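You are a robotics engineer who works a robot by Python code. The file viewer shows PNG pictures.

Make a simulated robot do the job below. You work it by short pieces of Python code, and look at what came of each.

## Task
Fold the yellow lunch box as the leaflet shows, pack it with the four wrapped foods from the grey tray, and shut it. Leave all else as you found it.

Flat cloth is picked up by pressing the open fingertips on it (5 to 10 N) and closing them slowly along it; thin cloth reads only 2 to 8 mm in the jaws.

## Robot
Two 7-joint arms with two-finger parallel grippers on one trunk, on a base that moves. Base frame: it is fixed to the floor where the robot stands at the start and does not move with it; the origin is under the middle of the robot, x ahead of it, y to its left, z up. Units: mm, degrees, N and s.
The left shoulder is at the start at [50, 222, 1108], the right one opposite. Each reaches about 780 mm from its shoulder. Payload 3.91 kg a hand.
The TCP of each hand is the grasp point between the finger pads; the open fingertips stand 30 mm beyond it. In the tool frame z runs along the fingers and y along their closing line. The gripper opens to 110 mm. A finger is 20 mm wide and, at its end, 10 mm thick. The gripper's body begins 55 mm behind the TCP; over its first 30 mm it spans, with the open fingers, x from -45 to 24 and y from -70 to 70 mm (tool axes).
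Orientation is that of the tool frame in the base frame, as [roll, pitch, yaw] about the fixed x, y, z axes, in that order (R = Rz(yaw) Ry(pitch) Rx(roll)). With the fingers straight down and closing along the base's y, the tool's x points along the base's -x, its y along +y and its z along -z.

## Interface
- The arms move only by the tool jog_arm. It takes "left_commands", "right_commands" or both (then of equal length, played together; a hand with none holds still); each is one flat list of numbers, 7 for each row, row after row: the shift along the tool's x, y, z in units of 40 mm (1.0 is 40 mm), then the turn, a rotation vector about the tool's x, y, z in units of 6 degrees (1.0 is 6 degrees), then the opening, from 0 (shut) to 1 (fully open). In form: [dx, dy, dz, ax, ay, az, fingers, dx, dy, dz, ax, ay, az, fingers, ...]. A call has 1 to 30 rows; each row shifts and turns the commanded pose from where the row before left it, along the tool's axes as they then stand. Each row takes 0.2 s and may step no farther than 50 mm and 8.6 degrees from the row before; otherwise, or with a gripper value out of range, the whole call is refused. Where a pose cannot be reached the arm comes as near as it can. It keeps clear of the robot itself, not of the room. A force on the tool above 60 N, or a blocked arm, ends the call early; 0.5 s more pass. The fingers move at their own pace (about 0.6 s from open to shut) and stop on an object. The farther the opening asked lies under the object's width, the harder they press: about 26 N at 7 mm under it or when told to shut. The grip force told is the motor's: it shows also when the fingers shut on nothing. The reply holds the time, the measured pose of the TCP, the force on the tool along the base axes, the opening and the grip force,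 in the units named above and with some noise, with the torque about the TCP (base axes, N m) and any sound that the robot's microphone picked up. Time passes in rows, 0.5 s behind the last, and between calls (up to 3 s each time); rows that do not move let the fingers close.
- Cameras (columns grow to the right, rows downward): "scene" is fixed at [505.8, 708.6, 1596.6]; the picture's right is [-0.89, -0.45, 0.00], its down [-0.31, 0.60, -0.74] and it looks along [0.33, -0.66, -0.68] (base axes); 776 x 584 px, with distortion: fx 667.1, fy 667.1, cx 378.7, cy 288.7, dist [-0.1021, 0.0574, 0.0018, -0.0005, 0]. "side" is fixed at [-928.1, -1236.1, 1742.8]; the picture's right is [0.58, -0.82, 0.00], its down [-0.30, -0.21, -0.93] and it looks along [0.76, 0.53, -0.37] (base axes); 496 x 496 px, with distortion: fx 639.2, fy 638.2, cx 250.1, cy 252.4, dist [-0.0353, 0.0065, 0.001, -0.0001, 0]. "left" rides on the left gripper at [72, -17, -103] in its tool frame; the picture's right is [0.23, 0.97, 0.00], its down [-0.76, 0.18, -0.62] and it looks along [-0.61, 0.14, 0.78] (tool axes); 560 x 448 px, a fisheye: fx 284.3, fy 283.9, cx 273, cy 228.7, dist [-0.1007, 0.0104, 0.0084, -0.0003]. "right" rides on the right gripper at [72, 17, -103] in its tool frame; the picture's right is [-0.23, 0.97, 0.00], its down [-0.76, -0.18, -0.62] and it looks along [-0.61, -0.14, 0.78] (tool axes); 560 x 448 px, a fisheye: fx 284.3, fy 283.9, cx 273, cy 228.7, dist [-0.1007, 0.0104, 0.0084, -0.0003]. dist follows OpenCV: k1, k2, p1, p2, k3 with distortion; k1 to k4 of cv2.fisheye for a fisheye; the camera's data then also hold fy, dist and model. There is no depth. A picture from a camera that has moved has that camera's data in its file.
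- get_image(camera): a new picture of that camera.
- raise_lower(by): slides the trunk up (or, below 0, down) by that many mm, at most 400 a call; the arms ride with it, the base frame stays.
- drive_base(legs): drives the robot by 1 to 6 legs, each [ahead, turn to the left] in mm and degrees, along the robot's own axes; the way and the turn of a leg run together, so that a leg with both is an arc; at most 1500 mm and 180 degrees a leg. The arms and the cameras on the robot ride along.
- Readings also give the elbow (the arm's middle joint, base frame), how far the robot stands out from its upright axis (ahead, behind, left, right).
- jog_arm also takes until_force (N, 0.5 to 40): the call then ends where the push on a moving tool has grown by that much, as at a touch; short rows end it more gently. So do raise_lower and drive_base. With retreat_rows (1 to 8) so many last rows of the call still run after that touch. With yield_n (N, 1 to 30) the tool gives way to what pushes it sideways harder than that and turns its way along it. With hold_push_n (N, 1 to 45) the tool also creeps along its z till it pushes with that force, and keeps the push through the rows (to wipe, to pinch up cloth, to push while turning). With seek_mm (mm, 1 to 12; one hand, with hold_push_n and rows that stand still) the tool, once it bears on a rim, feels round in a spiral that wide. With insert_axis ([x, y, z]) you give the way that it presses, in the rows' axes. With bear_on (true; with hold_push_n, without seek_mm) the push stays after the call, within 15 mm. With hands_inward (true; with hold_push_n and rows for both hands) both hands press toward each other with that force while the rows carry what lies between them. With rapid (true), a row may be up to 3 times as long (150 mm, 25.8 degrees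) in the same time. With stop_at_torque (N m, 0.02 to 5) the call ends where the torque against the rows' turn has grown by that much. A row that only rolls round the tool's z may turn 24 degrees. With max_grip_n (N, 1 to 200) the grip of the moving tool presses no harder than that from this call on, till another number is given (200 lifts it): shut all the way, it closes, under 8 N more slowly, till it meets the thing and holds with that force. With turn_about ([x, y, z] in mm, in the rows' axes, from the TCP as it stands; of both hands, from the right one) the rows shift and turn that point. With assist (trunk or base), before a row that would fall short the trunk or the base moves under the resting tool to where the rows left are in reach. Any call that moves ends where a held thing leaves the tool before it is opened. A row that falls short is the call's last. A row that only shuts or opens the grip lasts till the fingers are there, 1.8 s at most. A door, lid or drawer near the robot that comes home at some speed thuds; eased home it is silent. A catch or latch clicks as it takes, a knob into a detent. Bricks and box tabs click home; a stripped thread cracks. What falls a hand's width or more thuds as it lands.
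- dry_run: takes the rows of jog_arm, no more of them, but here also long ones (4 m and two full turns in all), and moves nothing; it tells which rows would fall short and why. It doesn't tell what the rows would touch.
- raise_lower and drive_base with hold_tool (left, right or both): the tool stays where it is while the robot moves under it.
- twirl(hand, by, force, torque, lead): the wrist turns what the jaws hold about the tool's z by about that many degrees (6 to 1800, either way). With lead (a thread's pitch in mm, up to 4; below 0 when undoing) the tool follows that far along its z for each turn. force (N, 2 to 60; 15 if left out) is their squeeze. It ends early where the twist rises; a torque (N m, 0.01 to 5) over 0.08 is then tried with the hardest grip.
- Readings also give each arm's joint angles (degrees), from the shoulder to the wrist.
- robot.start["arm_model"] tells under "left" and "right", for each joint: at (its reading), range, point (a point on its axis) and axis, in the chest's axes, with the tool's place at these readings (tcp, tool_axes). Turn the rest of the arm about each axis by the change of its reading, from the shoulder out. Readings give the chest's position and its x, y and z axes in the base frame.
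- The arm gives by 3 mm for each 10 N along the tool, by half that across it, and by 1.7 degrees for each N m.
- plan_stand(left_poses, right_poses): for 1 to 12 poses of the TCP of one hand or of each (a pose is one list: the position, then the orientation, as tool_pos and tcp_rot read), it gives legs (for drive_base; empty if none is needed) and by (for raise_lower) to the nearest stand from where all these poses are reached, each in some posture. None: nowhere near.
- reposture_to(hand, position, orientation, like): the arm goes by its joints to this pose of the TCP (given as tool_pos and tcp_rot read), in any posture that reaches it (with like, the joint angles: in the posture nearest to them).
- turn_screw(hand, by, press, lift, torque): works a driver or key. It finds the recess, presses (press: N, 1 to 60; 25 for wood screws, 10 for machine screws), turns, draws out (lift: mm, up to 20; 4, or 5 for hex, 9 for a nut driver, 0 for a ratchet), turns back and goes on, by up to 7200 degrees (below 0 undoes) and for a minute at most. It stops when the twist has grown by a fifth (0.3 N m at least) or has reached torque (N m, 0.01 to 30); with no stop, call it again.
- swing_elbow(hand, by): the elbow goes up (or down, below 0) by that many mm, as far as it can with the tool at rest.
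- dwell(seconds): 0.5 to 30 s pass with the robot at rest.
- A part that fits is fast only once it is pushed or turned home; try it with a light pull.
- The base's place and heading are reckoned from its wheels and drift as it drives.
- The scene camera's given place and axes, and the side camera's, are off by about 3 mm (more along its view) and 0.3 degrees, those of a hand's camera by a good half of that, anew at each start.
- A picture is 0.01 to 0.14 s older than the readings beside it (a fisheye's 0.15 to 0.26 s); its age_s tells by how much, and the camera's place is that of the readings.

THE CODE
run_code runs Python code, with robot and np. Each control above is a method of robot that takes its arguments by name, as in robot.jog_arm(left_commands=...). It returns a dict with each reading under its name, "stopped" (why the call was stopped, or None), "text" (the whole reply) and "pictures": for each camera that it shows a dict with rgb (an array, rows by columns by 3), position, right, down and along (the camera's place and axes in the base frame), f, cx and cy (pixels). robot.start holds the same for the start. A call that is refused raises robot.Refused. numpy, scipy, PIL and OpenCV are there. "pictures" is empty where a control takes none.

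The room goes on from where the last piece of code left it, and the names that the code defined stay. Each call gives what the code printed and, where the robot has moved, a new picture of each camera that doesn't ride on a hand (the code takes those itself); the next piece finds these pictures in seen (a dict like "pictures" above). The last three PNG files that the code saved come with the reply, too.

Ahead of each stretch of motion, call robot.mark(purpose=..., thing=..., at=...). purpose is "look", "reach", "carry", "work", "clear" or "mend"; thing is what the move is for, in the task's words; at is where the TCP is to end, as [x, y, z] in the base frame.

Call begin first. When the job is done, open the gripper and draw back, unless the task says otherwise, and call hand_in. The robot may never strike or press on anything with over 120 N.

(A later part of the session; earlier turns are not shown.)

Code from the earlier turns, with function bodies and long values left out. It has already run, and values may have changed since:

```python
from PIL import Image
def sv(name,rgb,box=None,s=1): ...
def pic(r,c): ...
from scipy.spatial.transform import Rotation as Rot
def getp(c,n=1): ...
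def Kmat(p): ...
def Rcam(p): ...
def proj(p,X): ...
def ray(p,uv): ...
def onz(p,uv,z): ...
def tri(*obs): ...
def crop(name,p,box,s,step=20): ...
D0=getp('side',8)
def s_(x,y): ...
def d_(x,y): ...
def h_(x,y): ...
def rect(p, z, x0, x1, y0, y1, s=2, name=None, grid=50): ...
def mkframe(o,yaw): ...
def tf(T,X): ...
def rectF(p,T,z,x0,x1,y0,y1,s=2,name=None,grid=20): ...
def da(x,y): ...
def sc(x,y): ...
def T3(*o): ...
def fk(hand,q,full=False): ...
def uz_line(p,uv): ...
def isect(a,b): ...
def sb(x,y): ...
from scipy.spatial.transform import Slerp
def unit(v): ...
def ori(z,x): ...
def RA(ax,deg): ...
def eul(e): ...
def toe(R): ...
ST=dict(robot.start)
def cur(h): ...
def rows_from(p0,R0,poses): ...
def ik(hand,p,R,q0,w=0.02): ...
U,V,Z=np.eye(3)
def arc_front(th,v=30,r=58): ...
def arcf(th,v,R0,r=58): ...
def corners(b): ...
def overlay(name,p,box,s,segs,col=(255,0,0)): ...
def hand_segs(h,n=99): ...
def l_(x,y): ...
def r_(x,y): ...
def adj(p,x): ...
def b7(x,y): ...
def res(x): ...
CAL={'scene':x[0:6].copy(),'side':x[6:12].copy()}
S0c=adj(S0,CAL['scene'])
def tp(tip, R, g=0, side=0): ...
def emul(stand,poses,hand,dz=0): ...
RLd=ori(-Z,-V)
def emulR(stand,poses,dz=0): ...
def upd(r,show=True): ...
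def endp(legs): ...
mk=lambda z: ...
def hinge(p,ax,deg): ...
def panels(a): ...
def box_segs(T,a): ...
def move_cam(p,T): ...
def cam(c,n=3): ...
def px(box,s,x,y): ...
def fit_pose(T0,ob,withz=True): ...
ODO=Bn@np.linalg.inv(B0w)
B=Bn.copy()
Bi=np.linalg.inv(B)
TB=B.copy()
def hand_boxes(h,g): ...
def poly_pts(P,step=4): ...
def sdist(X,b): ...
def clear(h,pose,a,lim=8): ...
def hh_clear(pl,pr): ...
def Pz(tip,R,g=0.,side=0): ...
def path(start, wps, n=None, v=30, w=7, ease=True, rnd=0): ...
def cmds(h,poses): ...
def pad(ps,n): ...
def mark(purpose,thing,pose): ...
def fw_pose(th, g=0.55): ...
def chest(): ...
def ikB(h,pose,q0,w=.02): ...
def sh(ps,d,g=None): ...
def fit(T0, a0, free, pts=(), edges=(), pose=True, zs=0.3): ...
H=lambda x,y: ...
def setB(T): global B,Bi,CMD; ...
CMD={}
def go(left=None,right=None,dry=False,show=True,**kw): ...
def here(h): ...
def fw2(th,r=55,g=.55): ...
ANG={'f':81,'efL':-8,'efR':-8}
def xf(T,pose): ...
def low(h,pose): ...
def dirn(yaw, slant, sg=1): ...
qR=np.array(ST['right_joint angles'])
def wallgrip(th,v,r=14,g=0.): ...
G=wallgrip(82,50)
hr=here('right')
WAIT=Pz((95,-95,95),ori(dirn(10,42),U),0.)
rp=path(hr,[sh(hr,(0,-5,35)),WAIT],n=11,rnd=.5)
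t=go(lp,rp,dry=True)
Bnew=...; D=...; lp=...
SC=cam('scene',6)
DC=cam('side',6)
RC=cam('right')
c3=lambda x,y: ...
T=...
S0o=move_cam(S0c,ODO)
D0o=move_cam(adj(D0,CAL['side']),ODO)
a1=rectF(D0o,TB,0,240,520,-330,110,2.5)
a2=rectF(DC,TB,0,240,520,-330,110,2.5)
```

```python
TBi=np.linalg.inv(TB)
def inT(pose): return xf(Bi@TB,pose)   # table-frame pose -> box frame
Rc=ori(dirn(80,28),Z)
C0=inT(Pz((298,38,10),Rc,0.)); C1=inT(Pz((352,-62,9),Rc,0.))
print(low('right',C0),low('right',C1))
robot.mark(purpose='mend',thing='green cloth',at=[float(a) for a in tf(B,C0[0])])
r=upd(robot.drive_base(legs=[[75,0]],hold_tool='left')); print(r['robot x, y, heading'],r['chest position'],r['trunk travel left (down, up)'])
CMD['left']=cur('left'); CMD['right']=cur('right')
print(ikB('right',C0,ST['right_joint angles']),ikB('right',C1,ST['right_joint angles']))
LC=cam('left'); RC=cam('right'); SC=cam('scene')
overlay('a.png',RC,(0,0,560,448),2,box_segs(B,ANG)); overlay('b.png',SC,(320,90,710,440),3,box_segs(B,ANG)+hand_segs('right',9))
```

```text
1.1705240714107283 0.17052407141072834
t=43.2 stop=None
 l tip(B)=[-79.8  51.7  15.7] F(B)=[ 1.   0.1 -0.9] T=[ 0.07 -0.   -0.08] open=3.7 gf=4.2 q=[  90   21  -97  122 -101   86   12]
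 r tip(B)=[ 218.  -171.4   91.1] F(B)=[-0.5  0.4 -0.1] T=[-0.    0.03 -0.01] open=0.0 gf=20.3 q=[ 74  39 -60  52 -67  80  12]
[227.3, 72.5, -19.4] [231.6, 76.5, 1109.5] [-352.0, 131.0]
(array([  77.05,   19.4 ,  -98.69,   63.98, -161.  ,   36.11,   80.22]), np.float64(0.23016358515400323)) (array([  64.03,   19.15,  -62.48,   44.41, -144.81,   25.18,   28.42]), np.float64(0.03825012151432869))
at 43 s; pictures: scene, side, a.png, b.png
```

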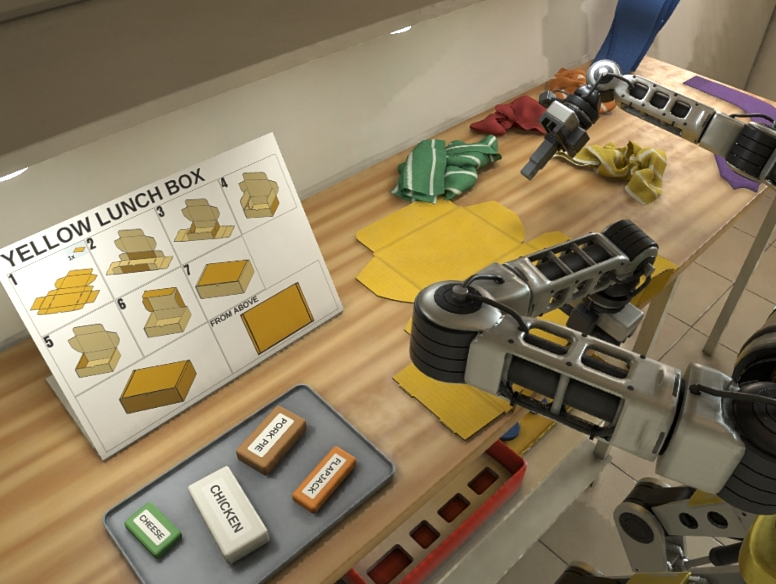

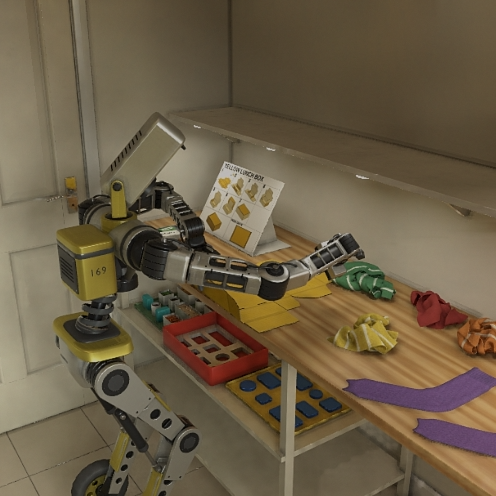

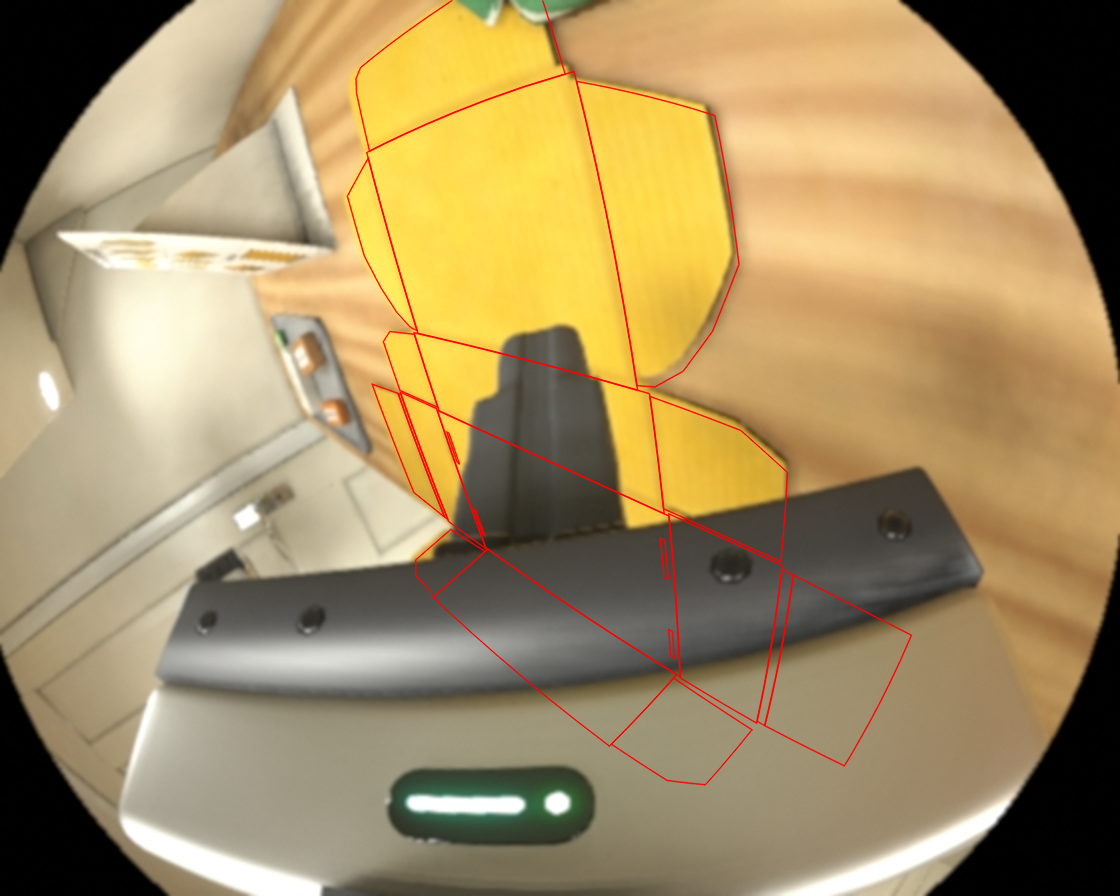

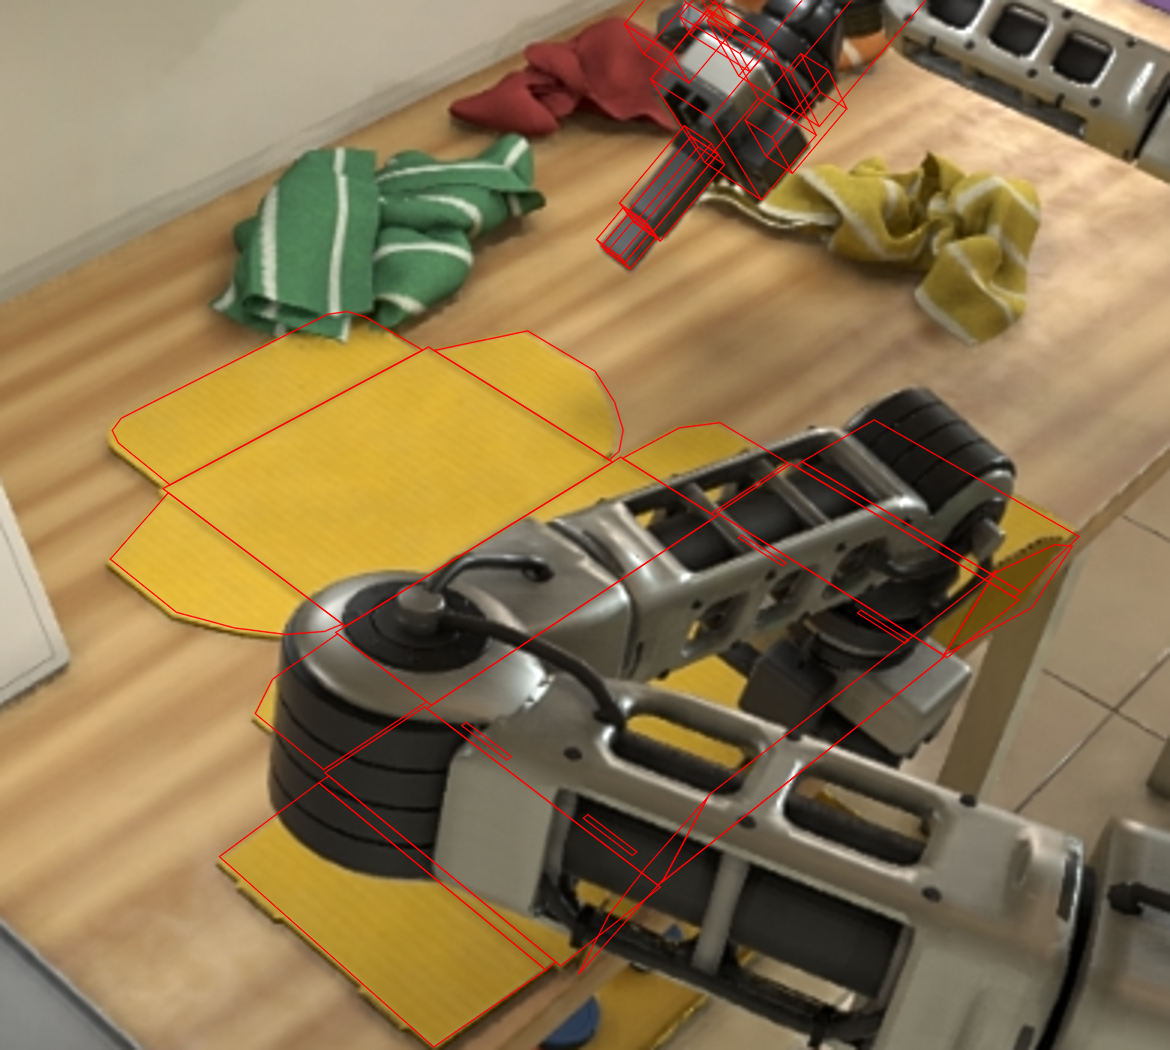

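```python
Rc=ori(dirn(66,27),Z)
C0=inT(Pz((300,36,10),Rc,0.)); C1=inT(Pz((330,-15,9.5),Rc,0.)); C2=inT(Pz((354,-64,8),Rc,0.))
rp=path(here('right'),[sh(C0,(-12,0,28)),C0],v=30,rnd=.5)+path(C0,[C1,C2],v=14)
hl=here('left'); lp=[sh(hl,(0,0,0),.12)]*2+[sh(hl,(0,0,0),0.)]
t=go(lp,rp,dry=True)
if 'every' in t:
    mark('mend','green cloth',C2); go(lp,rp)
    SC=cam('scene',4); RC=cam('right')
    a1=rectF(S0o,TB,0,240,520,-330,110,2.5); a2=rectF(SC,TB,0,240,520,-330,110,2.5); Image.fromarray(np.vstack([a1,a2])).save('a.png')
    overlay('c.png',RC,(0,0,560,448),2,box_segs(B,ANG))
```

```text
23 rows: every row is in reach
t=49.1 stop=None
 l tip(B)=[-79.8  49.8  17.5] F(B)=[-0.7 -0.4  0.7] T=[ 0.07 -0.07 -0.08] open=2.9 gf=26.5 q=[  90   21  -97  122 -101   86   11]
 r tip(B)=[ 388.9 -131.8    8.1] F(B)=[-0.1 -0.2  0.9] T=[0.   0.02 0.  ] open=0.0 gf=20.4 q=[ 69  20 -73  33 -77  19 -35]
  > left joints allow a turn about the tool's z of: [180.0, -170.0]
  > right joints allow a turn about the tool's z of: [280.0, -140.0]
   left meas-cmd [-0.  -2.   1.8] [ 0.1 -0.1 -0.1]
   right meas-cmd [-1.   0.6  0.1] [-0.   0.  -0.1]
at 49 s; pictures: scene, side, a.png, c.png
```

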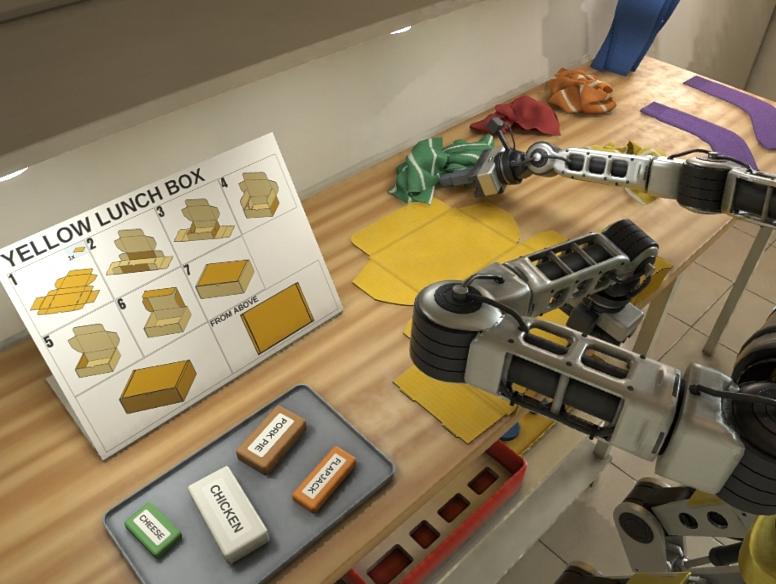

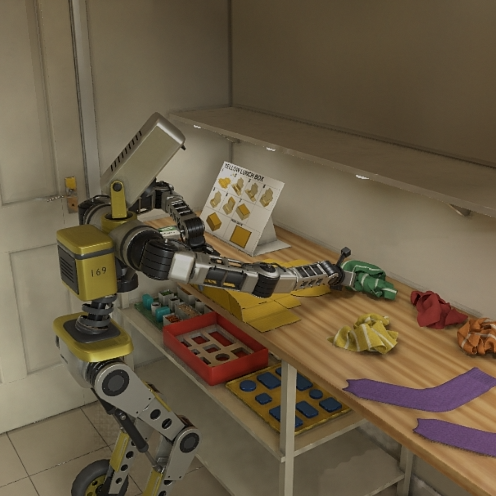

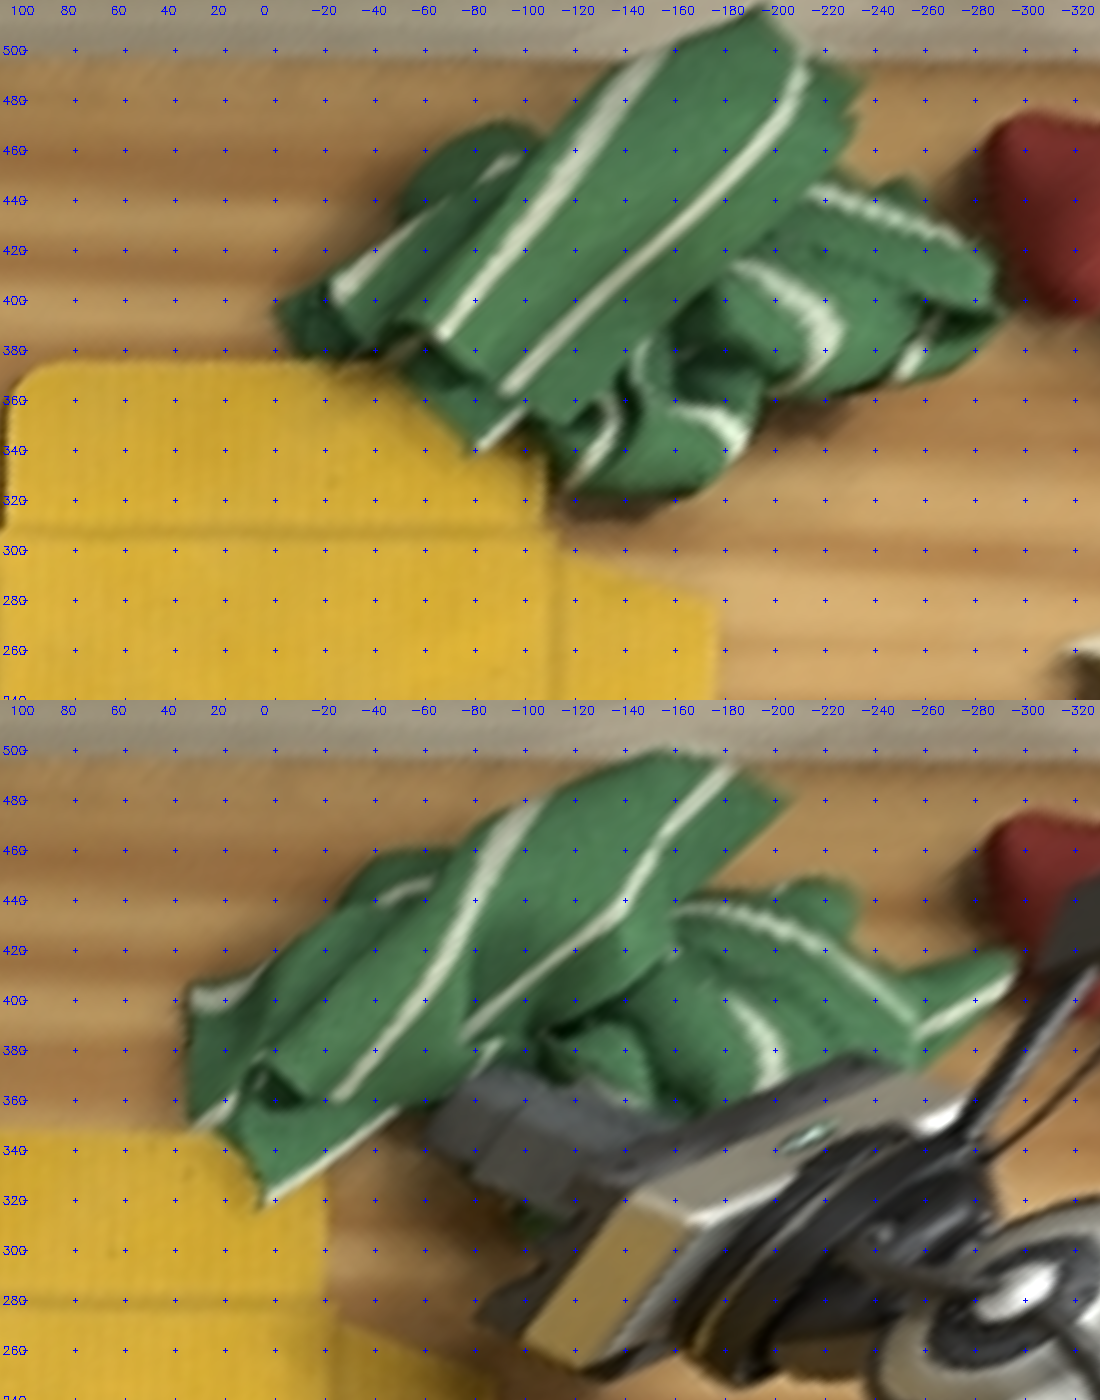

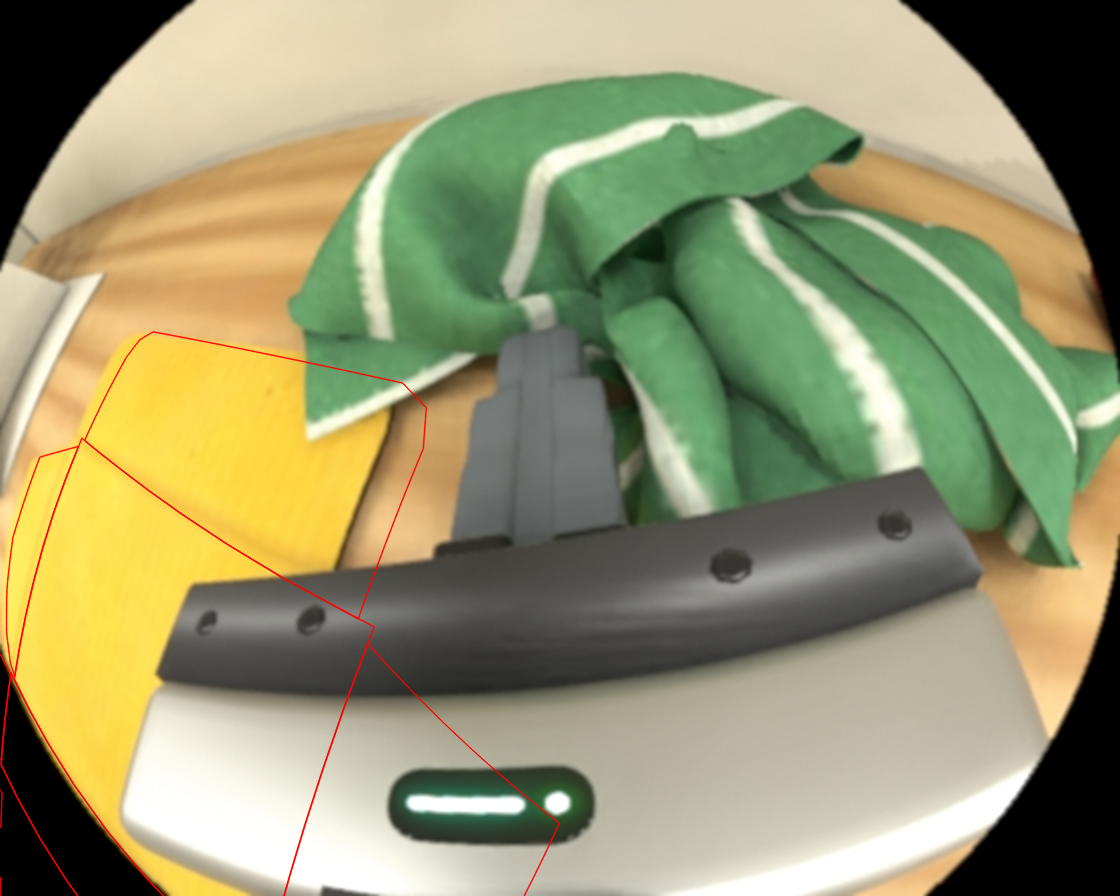

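```python
LC=cam('left')
overlay('a.png',SC,(320,130,710,450),3,box_segs(TB@mkframe([-27,89,0],0),ANG))
overlay('b.png',LC,(0,0,560,448),2,box_segs(TB@mkframe([-27,89,0],0),ANG))
```

```text
at 49 s; pictures: a.png, b.png
```

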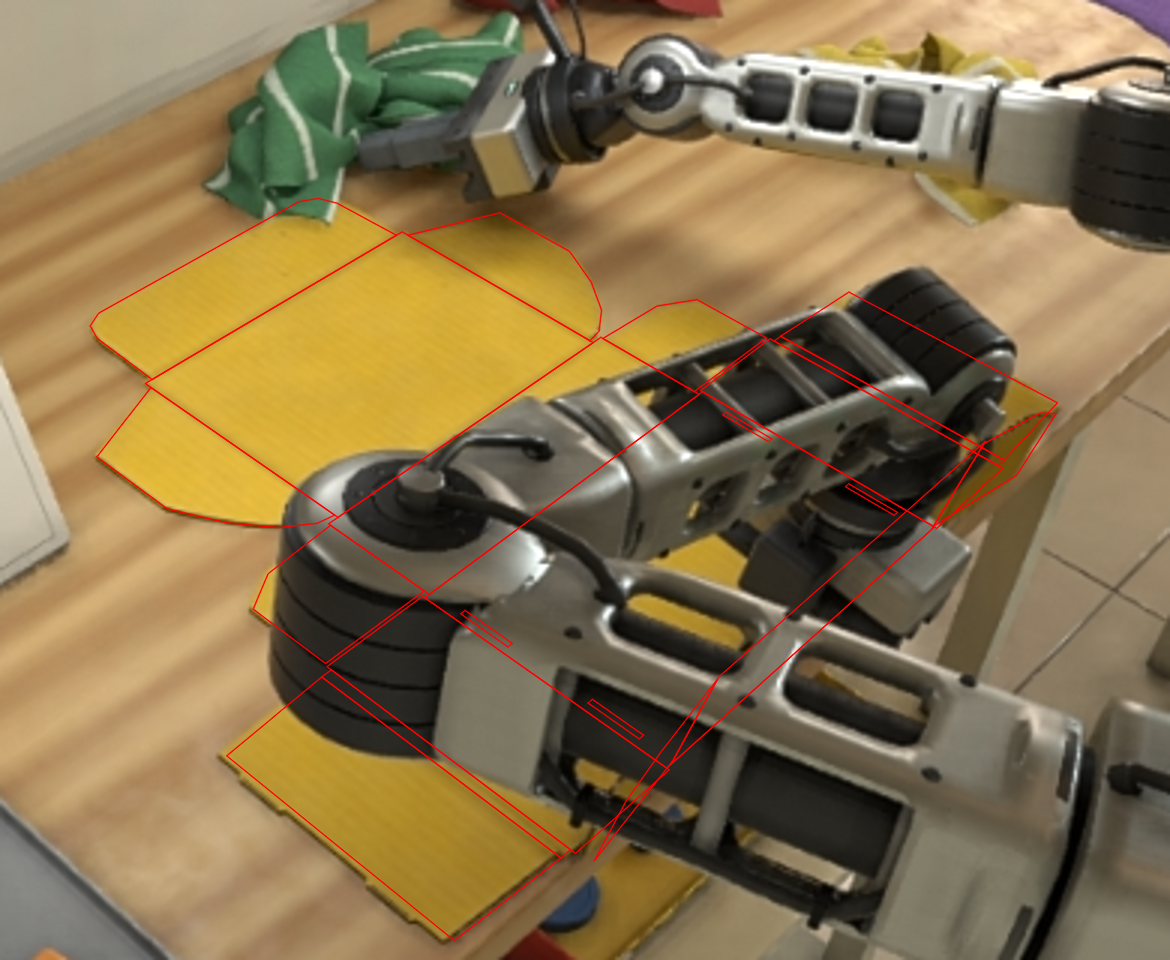

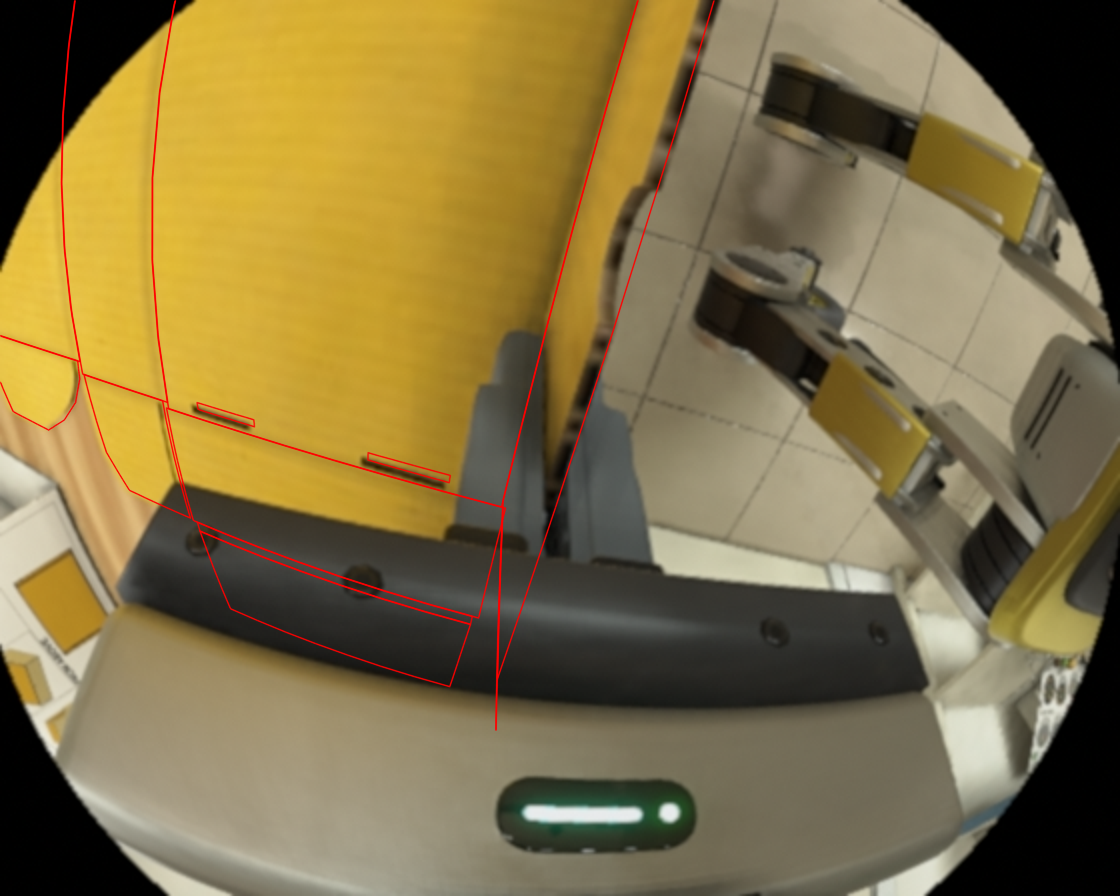

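```python
setB(TB@mkframe([-26,90,0],-.2))
def tipsup(R,n): return 10*abs(R[:,0]@n)+10*abs(R[:,1]@n)
def bw_pose(th):
    t=np.radians(th); w=np.array([np.cos(t),0,np.sin(t)]); n=np.array([-np.sin(t),0,np.cos(t)])
    r=np.interp(th,[0,60,110,140],[106,102,84,80]); v=np.interp(th,[0,30,80],[-120,-116,-96])
    R=ori(dirn(np.interp(th,[0,30,75,110,140],[3,0,-14,-12,-5]),np.interp(th,[0,80,140],[33,30,45])),U)
    return Pz(np.array([78.5,v,0])+w*r-n*(tipsup(R,n)+1.5),R,0.)
q=np.array(ST['right_joint angles']); q[4]=-70;q[5]=70;q[6]=0
for th in (12,25,40,60,75,90,105,120,135,142):
    ps=bw_pose(th); q,e=ikB('right',ps,q); print(th,round(e,1),q.round(),clear('right',ps,{**ANG,'b':th},6))
INS=Pz((185,-120,9),ori(dirn(3,33),U),0.)
for rho in (11,13): print(rho,low('right',INS),ikB('right',INS,q)[1],clear('right',xf(np.linalg.inv(hinge([0,150,0],-U,rho)),INS),ANG,12))
qL=np.array(ST['left_joint angles'])
for tip,yw,sl,camd in [((-25,65,0),15,42,-U+.5*Z),((-25,65,0),15,42,-U+Z),((-30,70,0),25,42,-U+.6*Z),((-25,65,0),15,50,-U+.5*Z),((-25,65,0),15,42,Z),((-25,65,0),0,42,-U+.3*Z)]:
    ps=Pz(tip,ori(dirn(yw,sl,-1),camd),0.); q,e=ikB('left',ps,qL); print(tip,yw,sl,round(e,1),q.round(),clear('left',ps,{**ANG,'b':140},5))
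```

```text
box in table frame [-26.  90.   0.] yaw -0.2
12 0.0 [ 65.  33. -63.  46. -56.  76.   1.] ['tip-/lid 1', 'tip+/dR -1', 'tip-/dR -5', 'fin+/dR -7', 'fin-/dR 1']
25 0.0 [ 66.  34. -63.  49. -56.  77.   4.] ['tip-/lid 1', 'tip+/dR -1', 'tip-/dR -5', 'fin+/dR -7', 'fin-/dR -2']
40 0.0 [ 68.  35. -63.  52. -55.  80.   7.] ['tip-/lid 0', 'tip+/dR 1', 'tip-/dR -4', 'fin+/dR -7', 'fin-/dR -6']
60 0.0 [ 70.  36. -63.  57. -53.  85.  11.] ['tip+/lid 5', 'tip-/lid -0', 'fin-/lid 6', 'tip+/dR 2', 'tip-/dR -0', 'fin+/dR -4', 'fin-/dR -7', 'body/dR -13']
75 0.0 [ 69.  38. -63.  62. -51.  86.  14.] ['tip+/lid 4', 'tip-/lid 2', 'fin-/lid 1', 'tip+/dR 5', 'tip-/dR 3', 'fin+/dR 5', 'fin-/dR 1', 'body/dR -13']
90 0.0 [ 67.  44. -63.  75. -53.  81.  20.] ['tip+/lid 2', 'tip-/lid 2', 'fin-/lid 5', 'tip+/dR 4', 'tip-/dR 5', 'fin+/dR 5', 'fin-/dR 5', 'body/dR 5', 'lump/dR -1']
105 0.0 [ 67.  48. -64.  84. -55.  78.  25.] ['tip+/lid 2', 'tip-/lid 4', 'tip+/dR 5']
120 0.0 [ 66.  52. -65.  93. -59.  73.  30.] ['tip+/lid 2', 'tip-/lid 5', 'tip+/dR 6']
135 0.0 [ 65.  56. -67. 101. -64.  68.  35.] ['tip+/lid 3']
142 0.0 [ 65.  57. -67. 104. -66.  67.  37.] ['tip+/lid 2']
11 0.37742166076566264 0.02806511324127968 ['fin-/dR 8']
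13 0.37742166076566264 0.02806511324127968 ['lump/ebR 10']
(-25, 65, 0) 15 42 0.0 [  77.   55. -101.  123. -100.   29.  -89.] ['tip+/base -5', 'tip-/base -0', 'fin+/base 4', 'body/lid -14', 'body/efL 2', 'body/dL -23', 'lump/dL -10', 'arm/dL -0', 'wrist/dL -25']
(-25, 65, 0) 15 42 0.0 [  75.   55.  -99.  123. -101.   30.  -70.] ['tip+/base -4', 'tip-/base -1', 'fin+/base 3', 'body/lid -10', 'cam/lid -9', 'cam/t -7', 'body/efL -7', 'body/dL -23', 'lump/dL -10', 'cam/dL -12', 'arm/dL -7', 'wrist/dL -24']
(-30, 70, 0) 25 42 0.0 [  90.   53. -117.  129. -133.   24.  -48.] ['tip+/base -5', 'tip-/base -0', 'fin+/base 4', 'body/f 5', 'body/lid -12', 'body/efL -16', 'body/dL -20', 'lump/dL -10', 'wrist/dL -19']
(-25, 65, 0) 15 50 0.0 [  81.   51. -100.  123. -102.   39.  -86.] ['tip+/base -4', 'tip-/base 0', 'body/lid -19', 'cam/lid -0', 'cam/t 4', 'body/dL -23', 'lump/dL -10', 'cam/dL -0', 'arm/dL -7', 'wrist/dL -24']
(-25, 65, 0) 15 42 0.0 [  70.   55.  -92.  123. -101.   33.  -12.] ['tip+/base -4', 'tip-/base -4', 'body/f -10', 'body/efL -13', 'body/dL -23', 'arm/dL 1', 'wrist/dL -24']
(-25, 65, 0) 0 42 0.0 [  59.   51.  -76.  114.  -81.   49. -120.] ['tip+/base -5', 'tip-/base 0', 'fin+/base 4', 'body/lid -9', 'body/dL -23', 'lump/dL -3', 'cam/dL -7', 'arm/dL -9', 'wrist/dL -12']
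at 49 s; pictures: none, as the robot has not moved
```

```python
C3=inT(Pz((356,-118,7.5),Rc,0.))
hr=here('right'); PREI=sh(INS,(0,-72,3))
rp=path(hr,[C3],v=14)
rp+=path(C3,[sh(C3,(-55,10,35)),sh(PREI,(12,5,25)),PREI],v=28,rnd=.6)
GL=here('left'); Tr=hinge([0,150,0],-U,12.5); ROLL=xf(Tr,GL)
lp=[GL]*(len(rp)-7)+path(GL,[ROLL],n=7)
t=go(lp,rp,dry=True)
if 'every' in t:
    mark('mend','green cloth',C3); go(None,rp[:6],show=False)
    mark('reach','yellow lunch box lid',PREI); go(lp[6:],rp[6:])
    SC=cam('scene',4); RC=cam('right')
    a1=rectF(S0o,TB,0,240,520,-330,110,2); a2=rectF(SC,TB,0,240,520,-330,110,2); Image.fromarray(np.vstack([a1,a2])).save('a.png')
    overlay('c.png',RC,(0,0,560,448),2,box_segs(B@Tr,ANG))
```

```text
22 rows: every row is in reach
   right meas-cmd [-1.1 -0.9  0.1] [ 0.1 -0.1  0.1]
t=54.5 stop=None
 l tip(B)=[-80.1  57.2  37.1] F(B)=[0.2 1.4 2.1] T=[ 0.55  0.02 -0.04] open=2.9 gf=26.3 q=[  88   32  -92  129 -101   78    8]
 r tip(B)=[ 183.7 -190.4   12.1] F(B)=[ 0.5 -0.4 -0.4] T=[ 0.   -0.01  0.02] open=0.0 gf=20.1 q=[ 70  37 -74  38 -45  81  -8]
  > left joints allow a turn about the tool's z of: [180.0, -180.0]
  > right joints allow a turn about the tool's z of: [190.0, -160.0]
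   left meas-cmd [ 0.4 -1.3  0.7] [ 1.   0.1 -0.2]
   right meas-cmd [-1.4  1.7  0.2] [-0.2 -0.1 -0.2]
at 55 s; pictures: scene, side, a.png, c.png
```

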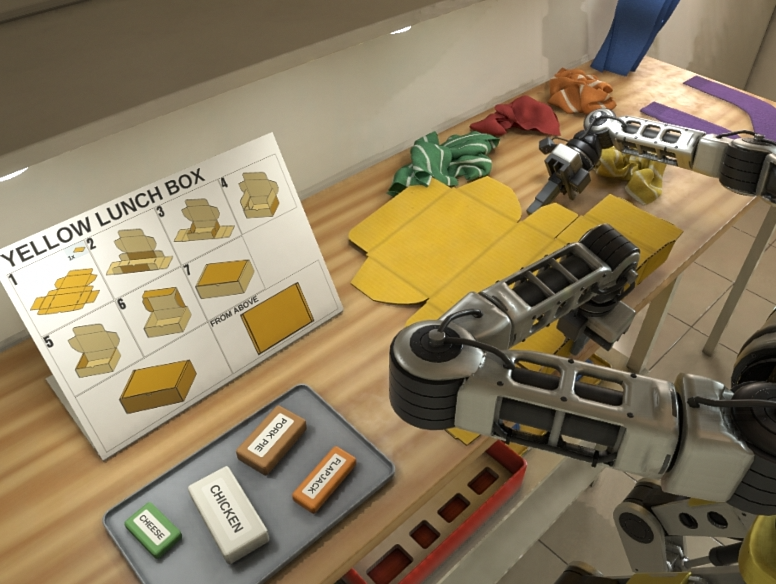

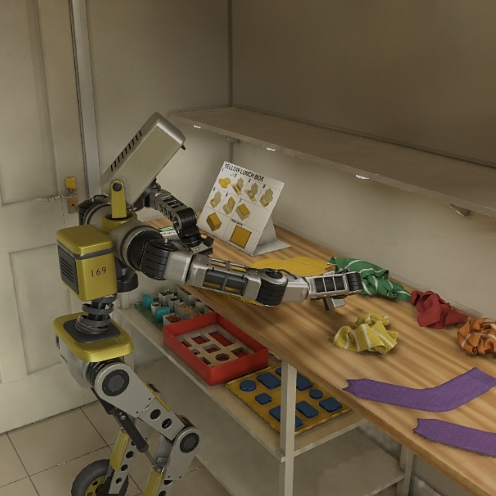

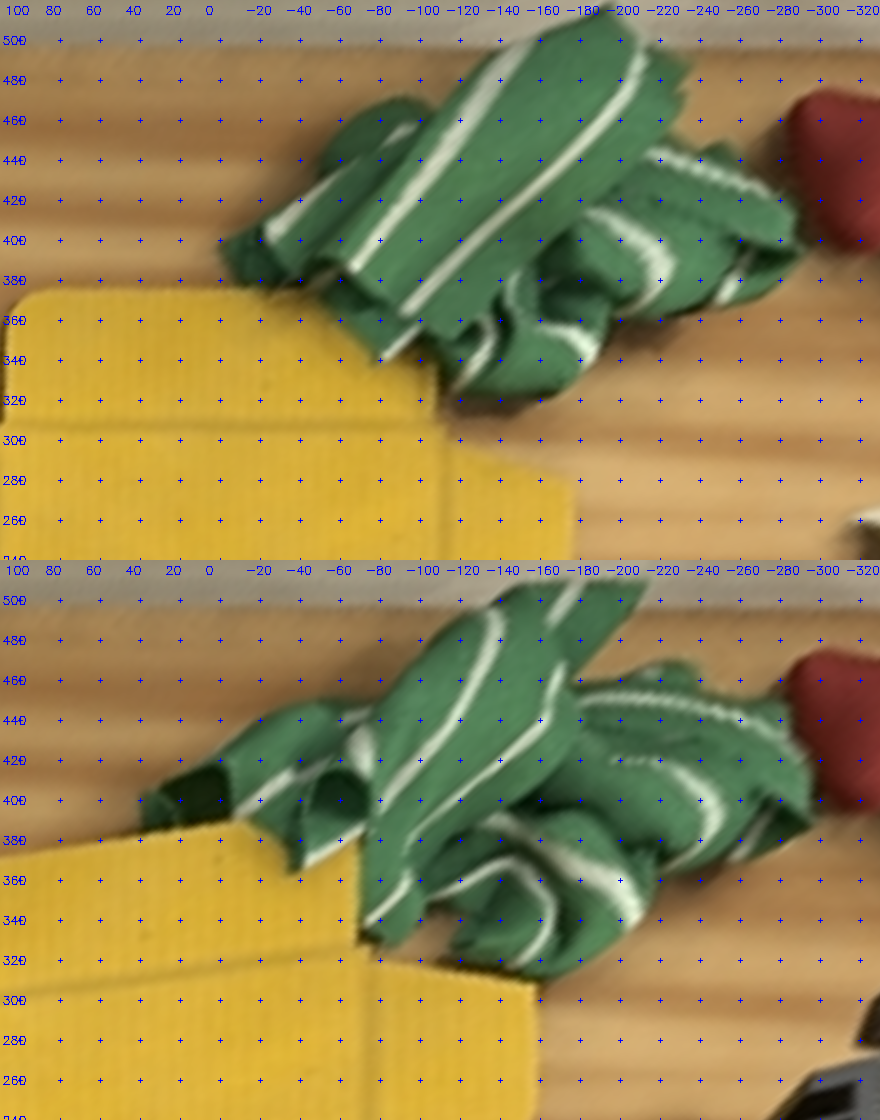

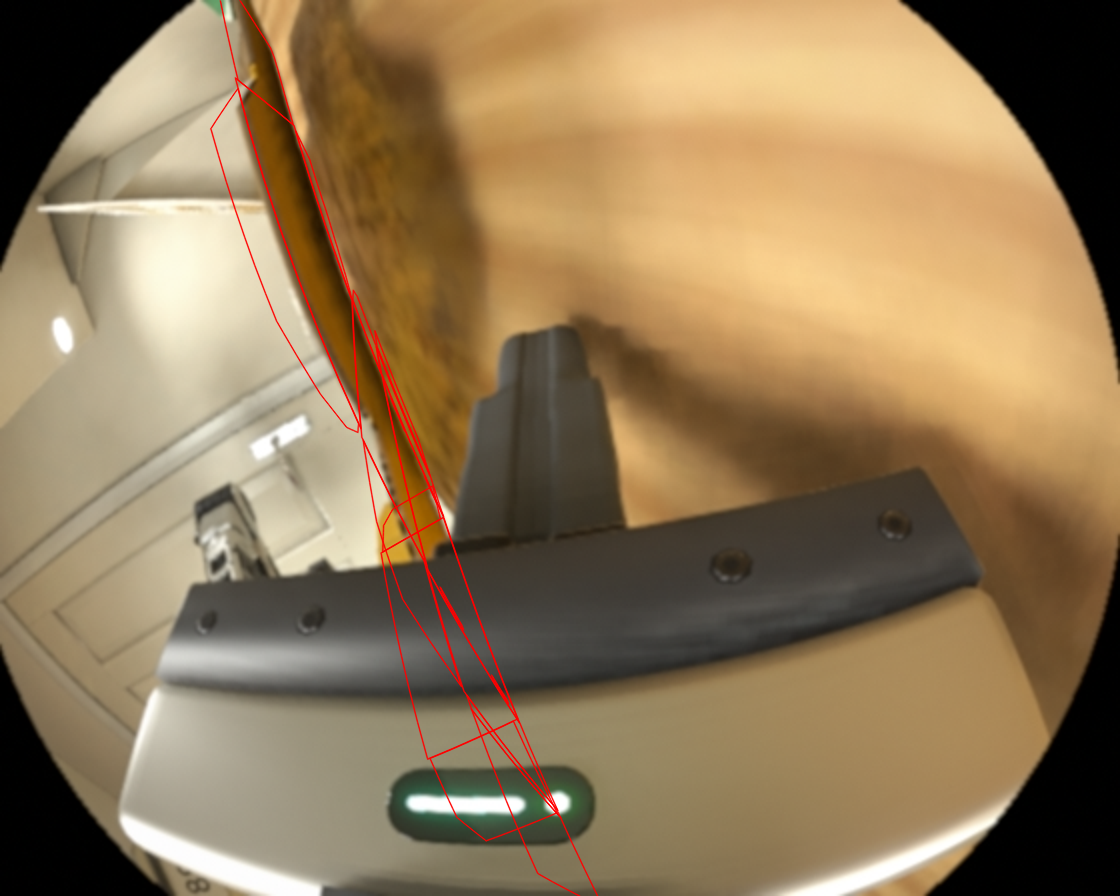

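```python
RHL=ori(dirn(3,44,-1),-U+.35*Z); HL=Pz((-36,64,0),RHL,0.)
print(ikB('left',HL,ST['left_joint angles']),clear('left',HL,ANG,10),clear('left',HL,{**ANG,'b':140},5))
rp=path(here('right'),[INS],n=6)
GD=sh(GL,(0,0,-1))
lp=[here('left')]*5+path(here('left'),[GD],n=6)+[sh(GD,(0,0,0),.3)]*2
rp+=path(INS,[sh(INS,(0,4,4))],n=5)
up=sh(GD,(-6,0,72),.3)
def slerpR(A,Bq,t): return Slerp([0,1],Rot.from_matrix([A,Bq]))(t).as_matrix()
M1=Pz((-62,50,98),slerpR(GD[1],RHL,.35),0.1); M2=Pz((-38,66,62),slerpR(GD[1],RHL,.85),0.); M3=Pz((-36,66,26),RHL,0.)
lp2=path(lp[-1],[up,M1,M2,M3],v=28,w=7.5,rnd=.5)
print([clear('left',p,ANG,6) for p in lp2])
t=go(lp,rp,dry=True)
if 'every' in t:
    mark('reach','yellow lunch box lid',rp[-1]); go(lp,rp)
    t=go(lp2,dry=True)
    if 'every' in t: mark('reach','yellow lunch box base',HL); go(lp2)
    SC=cam('scene',4); RC=cam('right'); LC=cam('left')
    overlay('a.png',LC,(0,0,560,448),2,box_segs(B,ANG)); overlay('b.png',RC,(0,0,560,448),2,box_segs(B,ANG)); overlay('c.png',SC,(320,130,710,450),3,box_segs(B,ANG))
```

```text
(array([  64.09,   52.7 ,  -82.84,  118.23,  -86.51,   44.28, -111.55]), np.float64(0.03894268443275181)) ['tip+/base -5', 'tip-/base -0', 'fin+/base 5'] ['tip+/base -5', 'tip-/base -0', 'body/lid -15', 'body/dL -24', 'lump/dL -10', 'cam/dL 2', 'arm/dL -6', 'wrist/dL -19']
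[[], [], [], [], [], [], [], [], [], [], [], [], [], [], [], []]
13 rows: every row is in reach
t=57.5 stop=None
 l tip(B)=[-81.4  49.9  15.8] F(B)=[-0.4 -0.3 -0.4] T=[-0.01  0.02 -0.01] open=32.5 gf=0.1 q=[  90   21  -96  122 -101   86   12]
 r tip(B)=[ 184.2 -114.8   13.4] F(B)=[ 0.   0.5 -1.7] T=[ 0.01  0.01 -0.02] open=0.0 gf=20.5 q=[ 69  35 -75  50 -47  71   1]
  > left joints allow a turn about the tool's z of: [180.0, -170.0]
  > right joints allow a turn about the tool's z of: [180.0, -170.0]
   left meas-cmd [-1.1 -2.3  1.1] [-0.1 -0.3 -0.1]
   left meanF [ 0.1   0.29 -0.06]
   right meas-cmd [-0.8  1.3  0.5] [-0.3 -0.1  0.1]
   right meanF [-0.35  0.36 -1.05]
16 rows: every row is in reach
t=61.3 stop=None
 l tip(B)=[-36.1  67.1  26.2] F(B)=[ 0.3  0.4 -0.5] T=[ 0.03 -0.03 -0.04] open=0.0 gf=20.8 q=[  70   54  -85  120  -83   44 -110]
 r tip(B)=[ 184.2 -115.    13.3] F(B)=[ 0.6 -0.1 -0.7] T=[-0.01 -0.01  0.03] open=0.0 gf=20.4 q=[ 69  35 -75  49 -47  70   0]
  > left joints allow a turn about the tool's z of: [60.0, -340.0]
   left meas-cmd [-0.1  1.1  0.1] [-0.1 -0.1 -0. ]
at 61 s; pictures: scene, side, a.png, b.png, c.png
```

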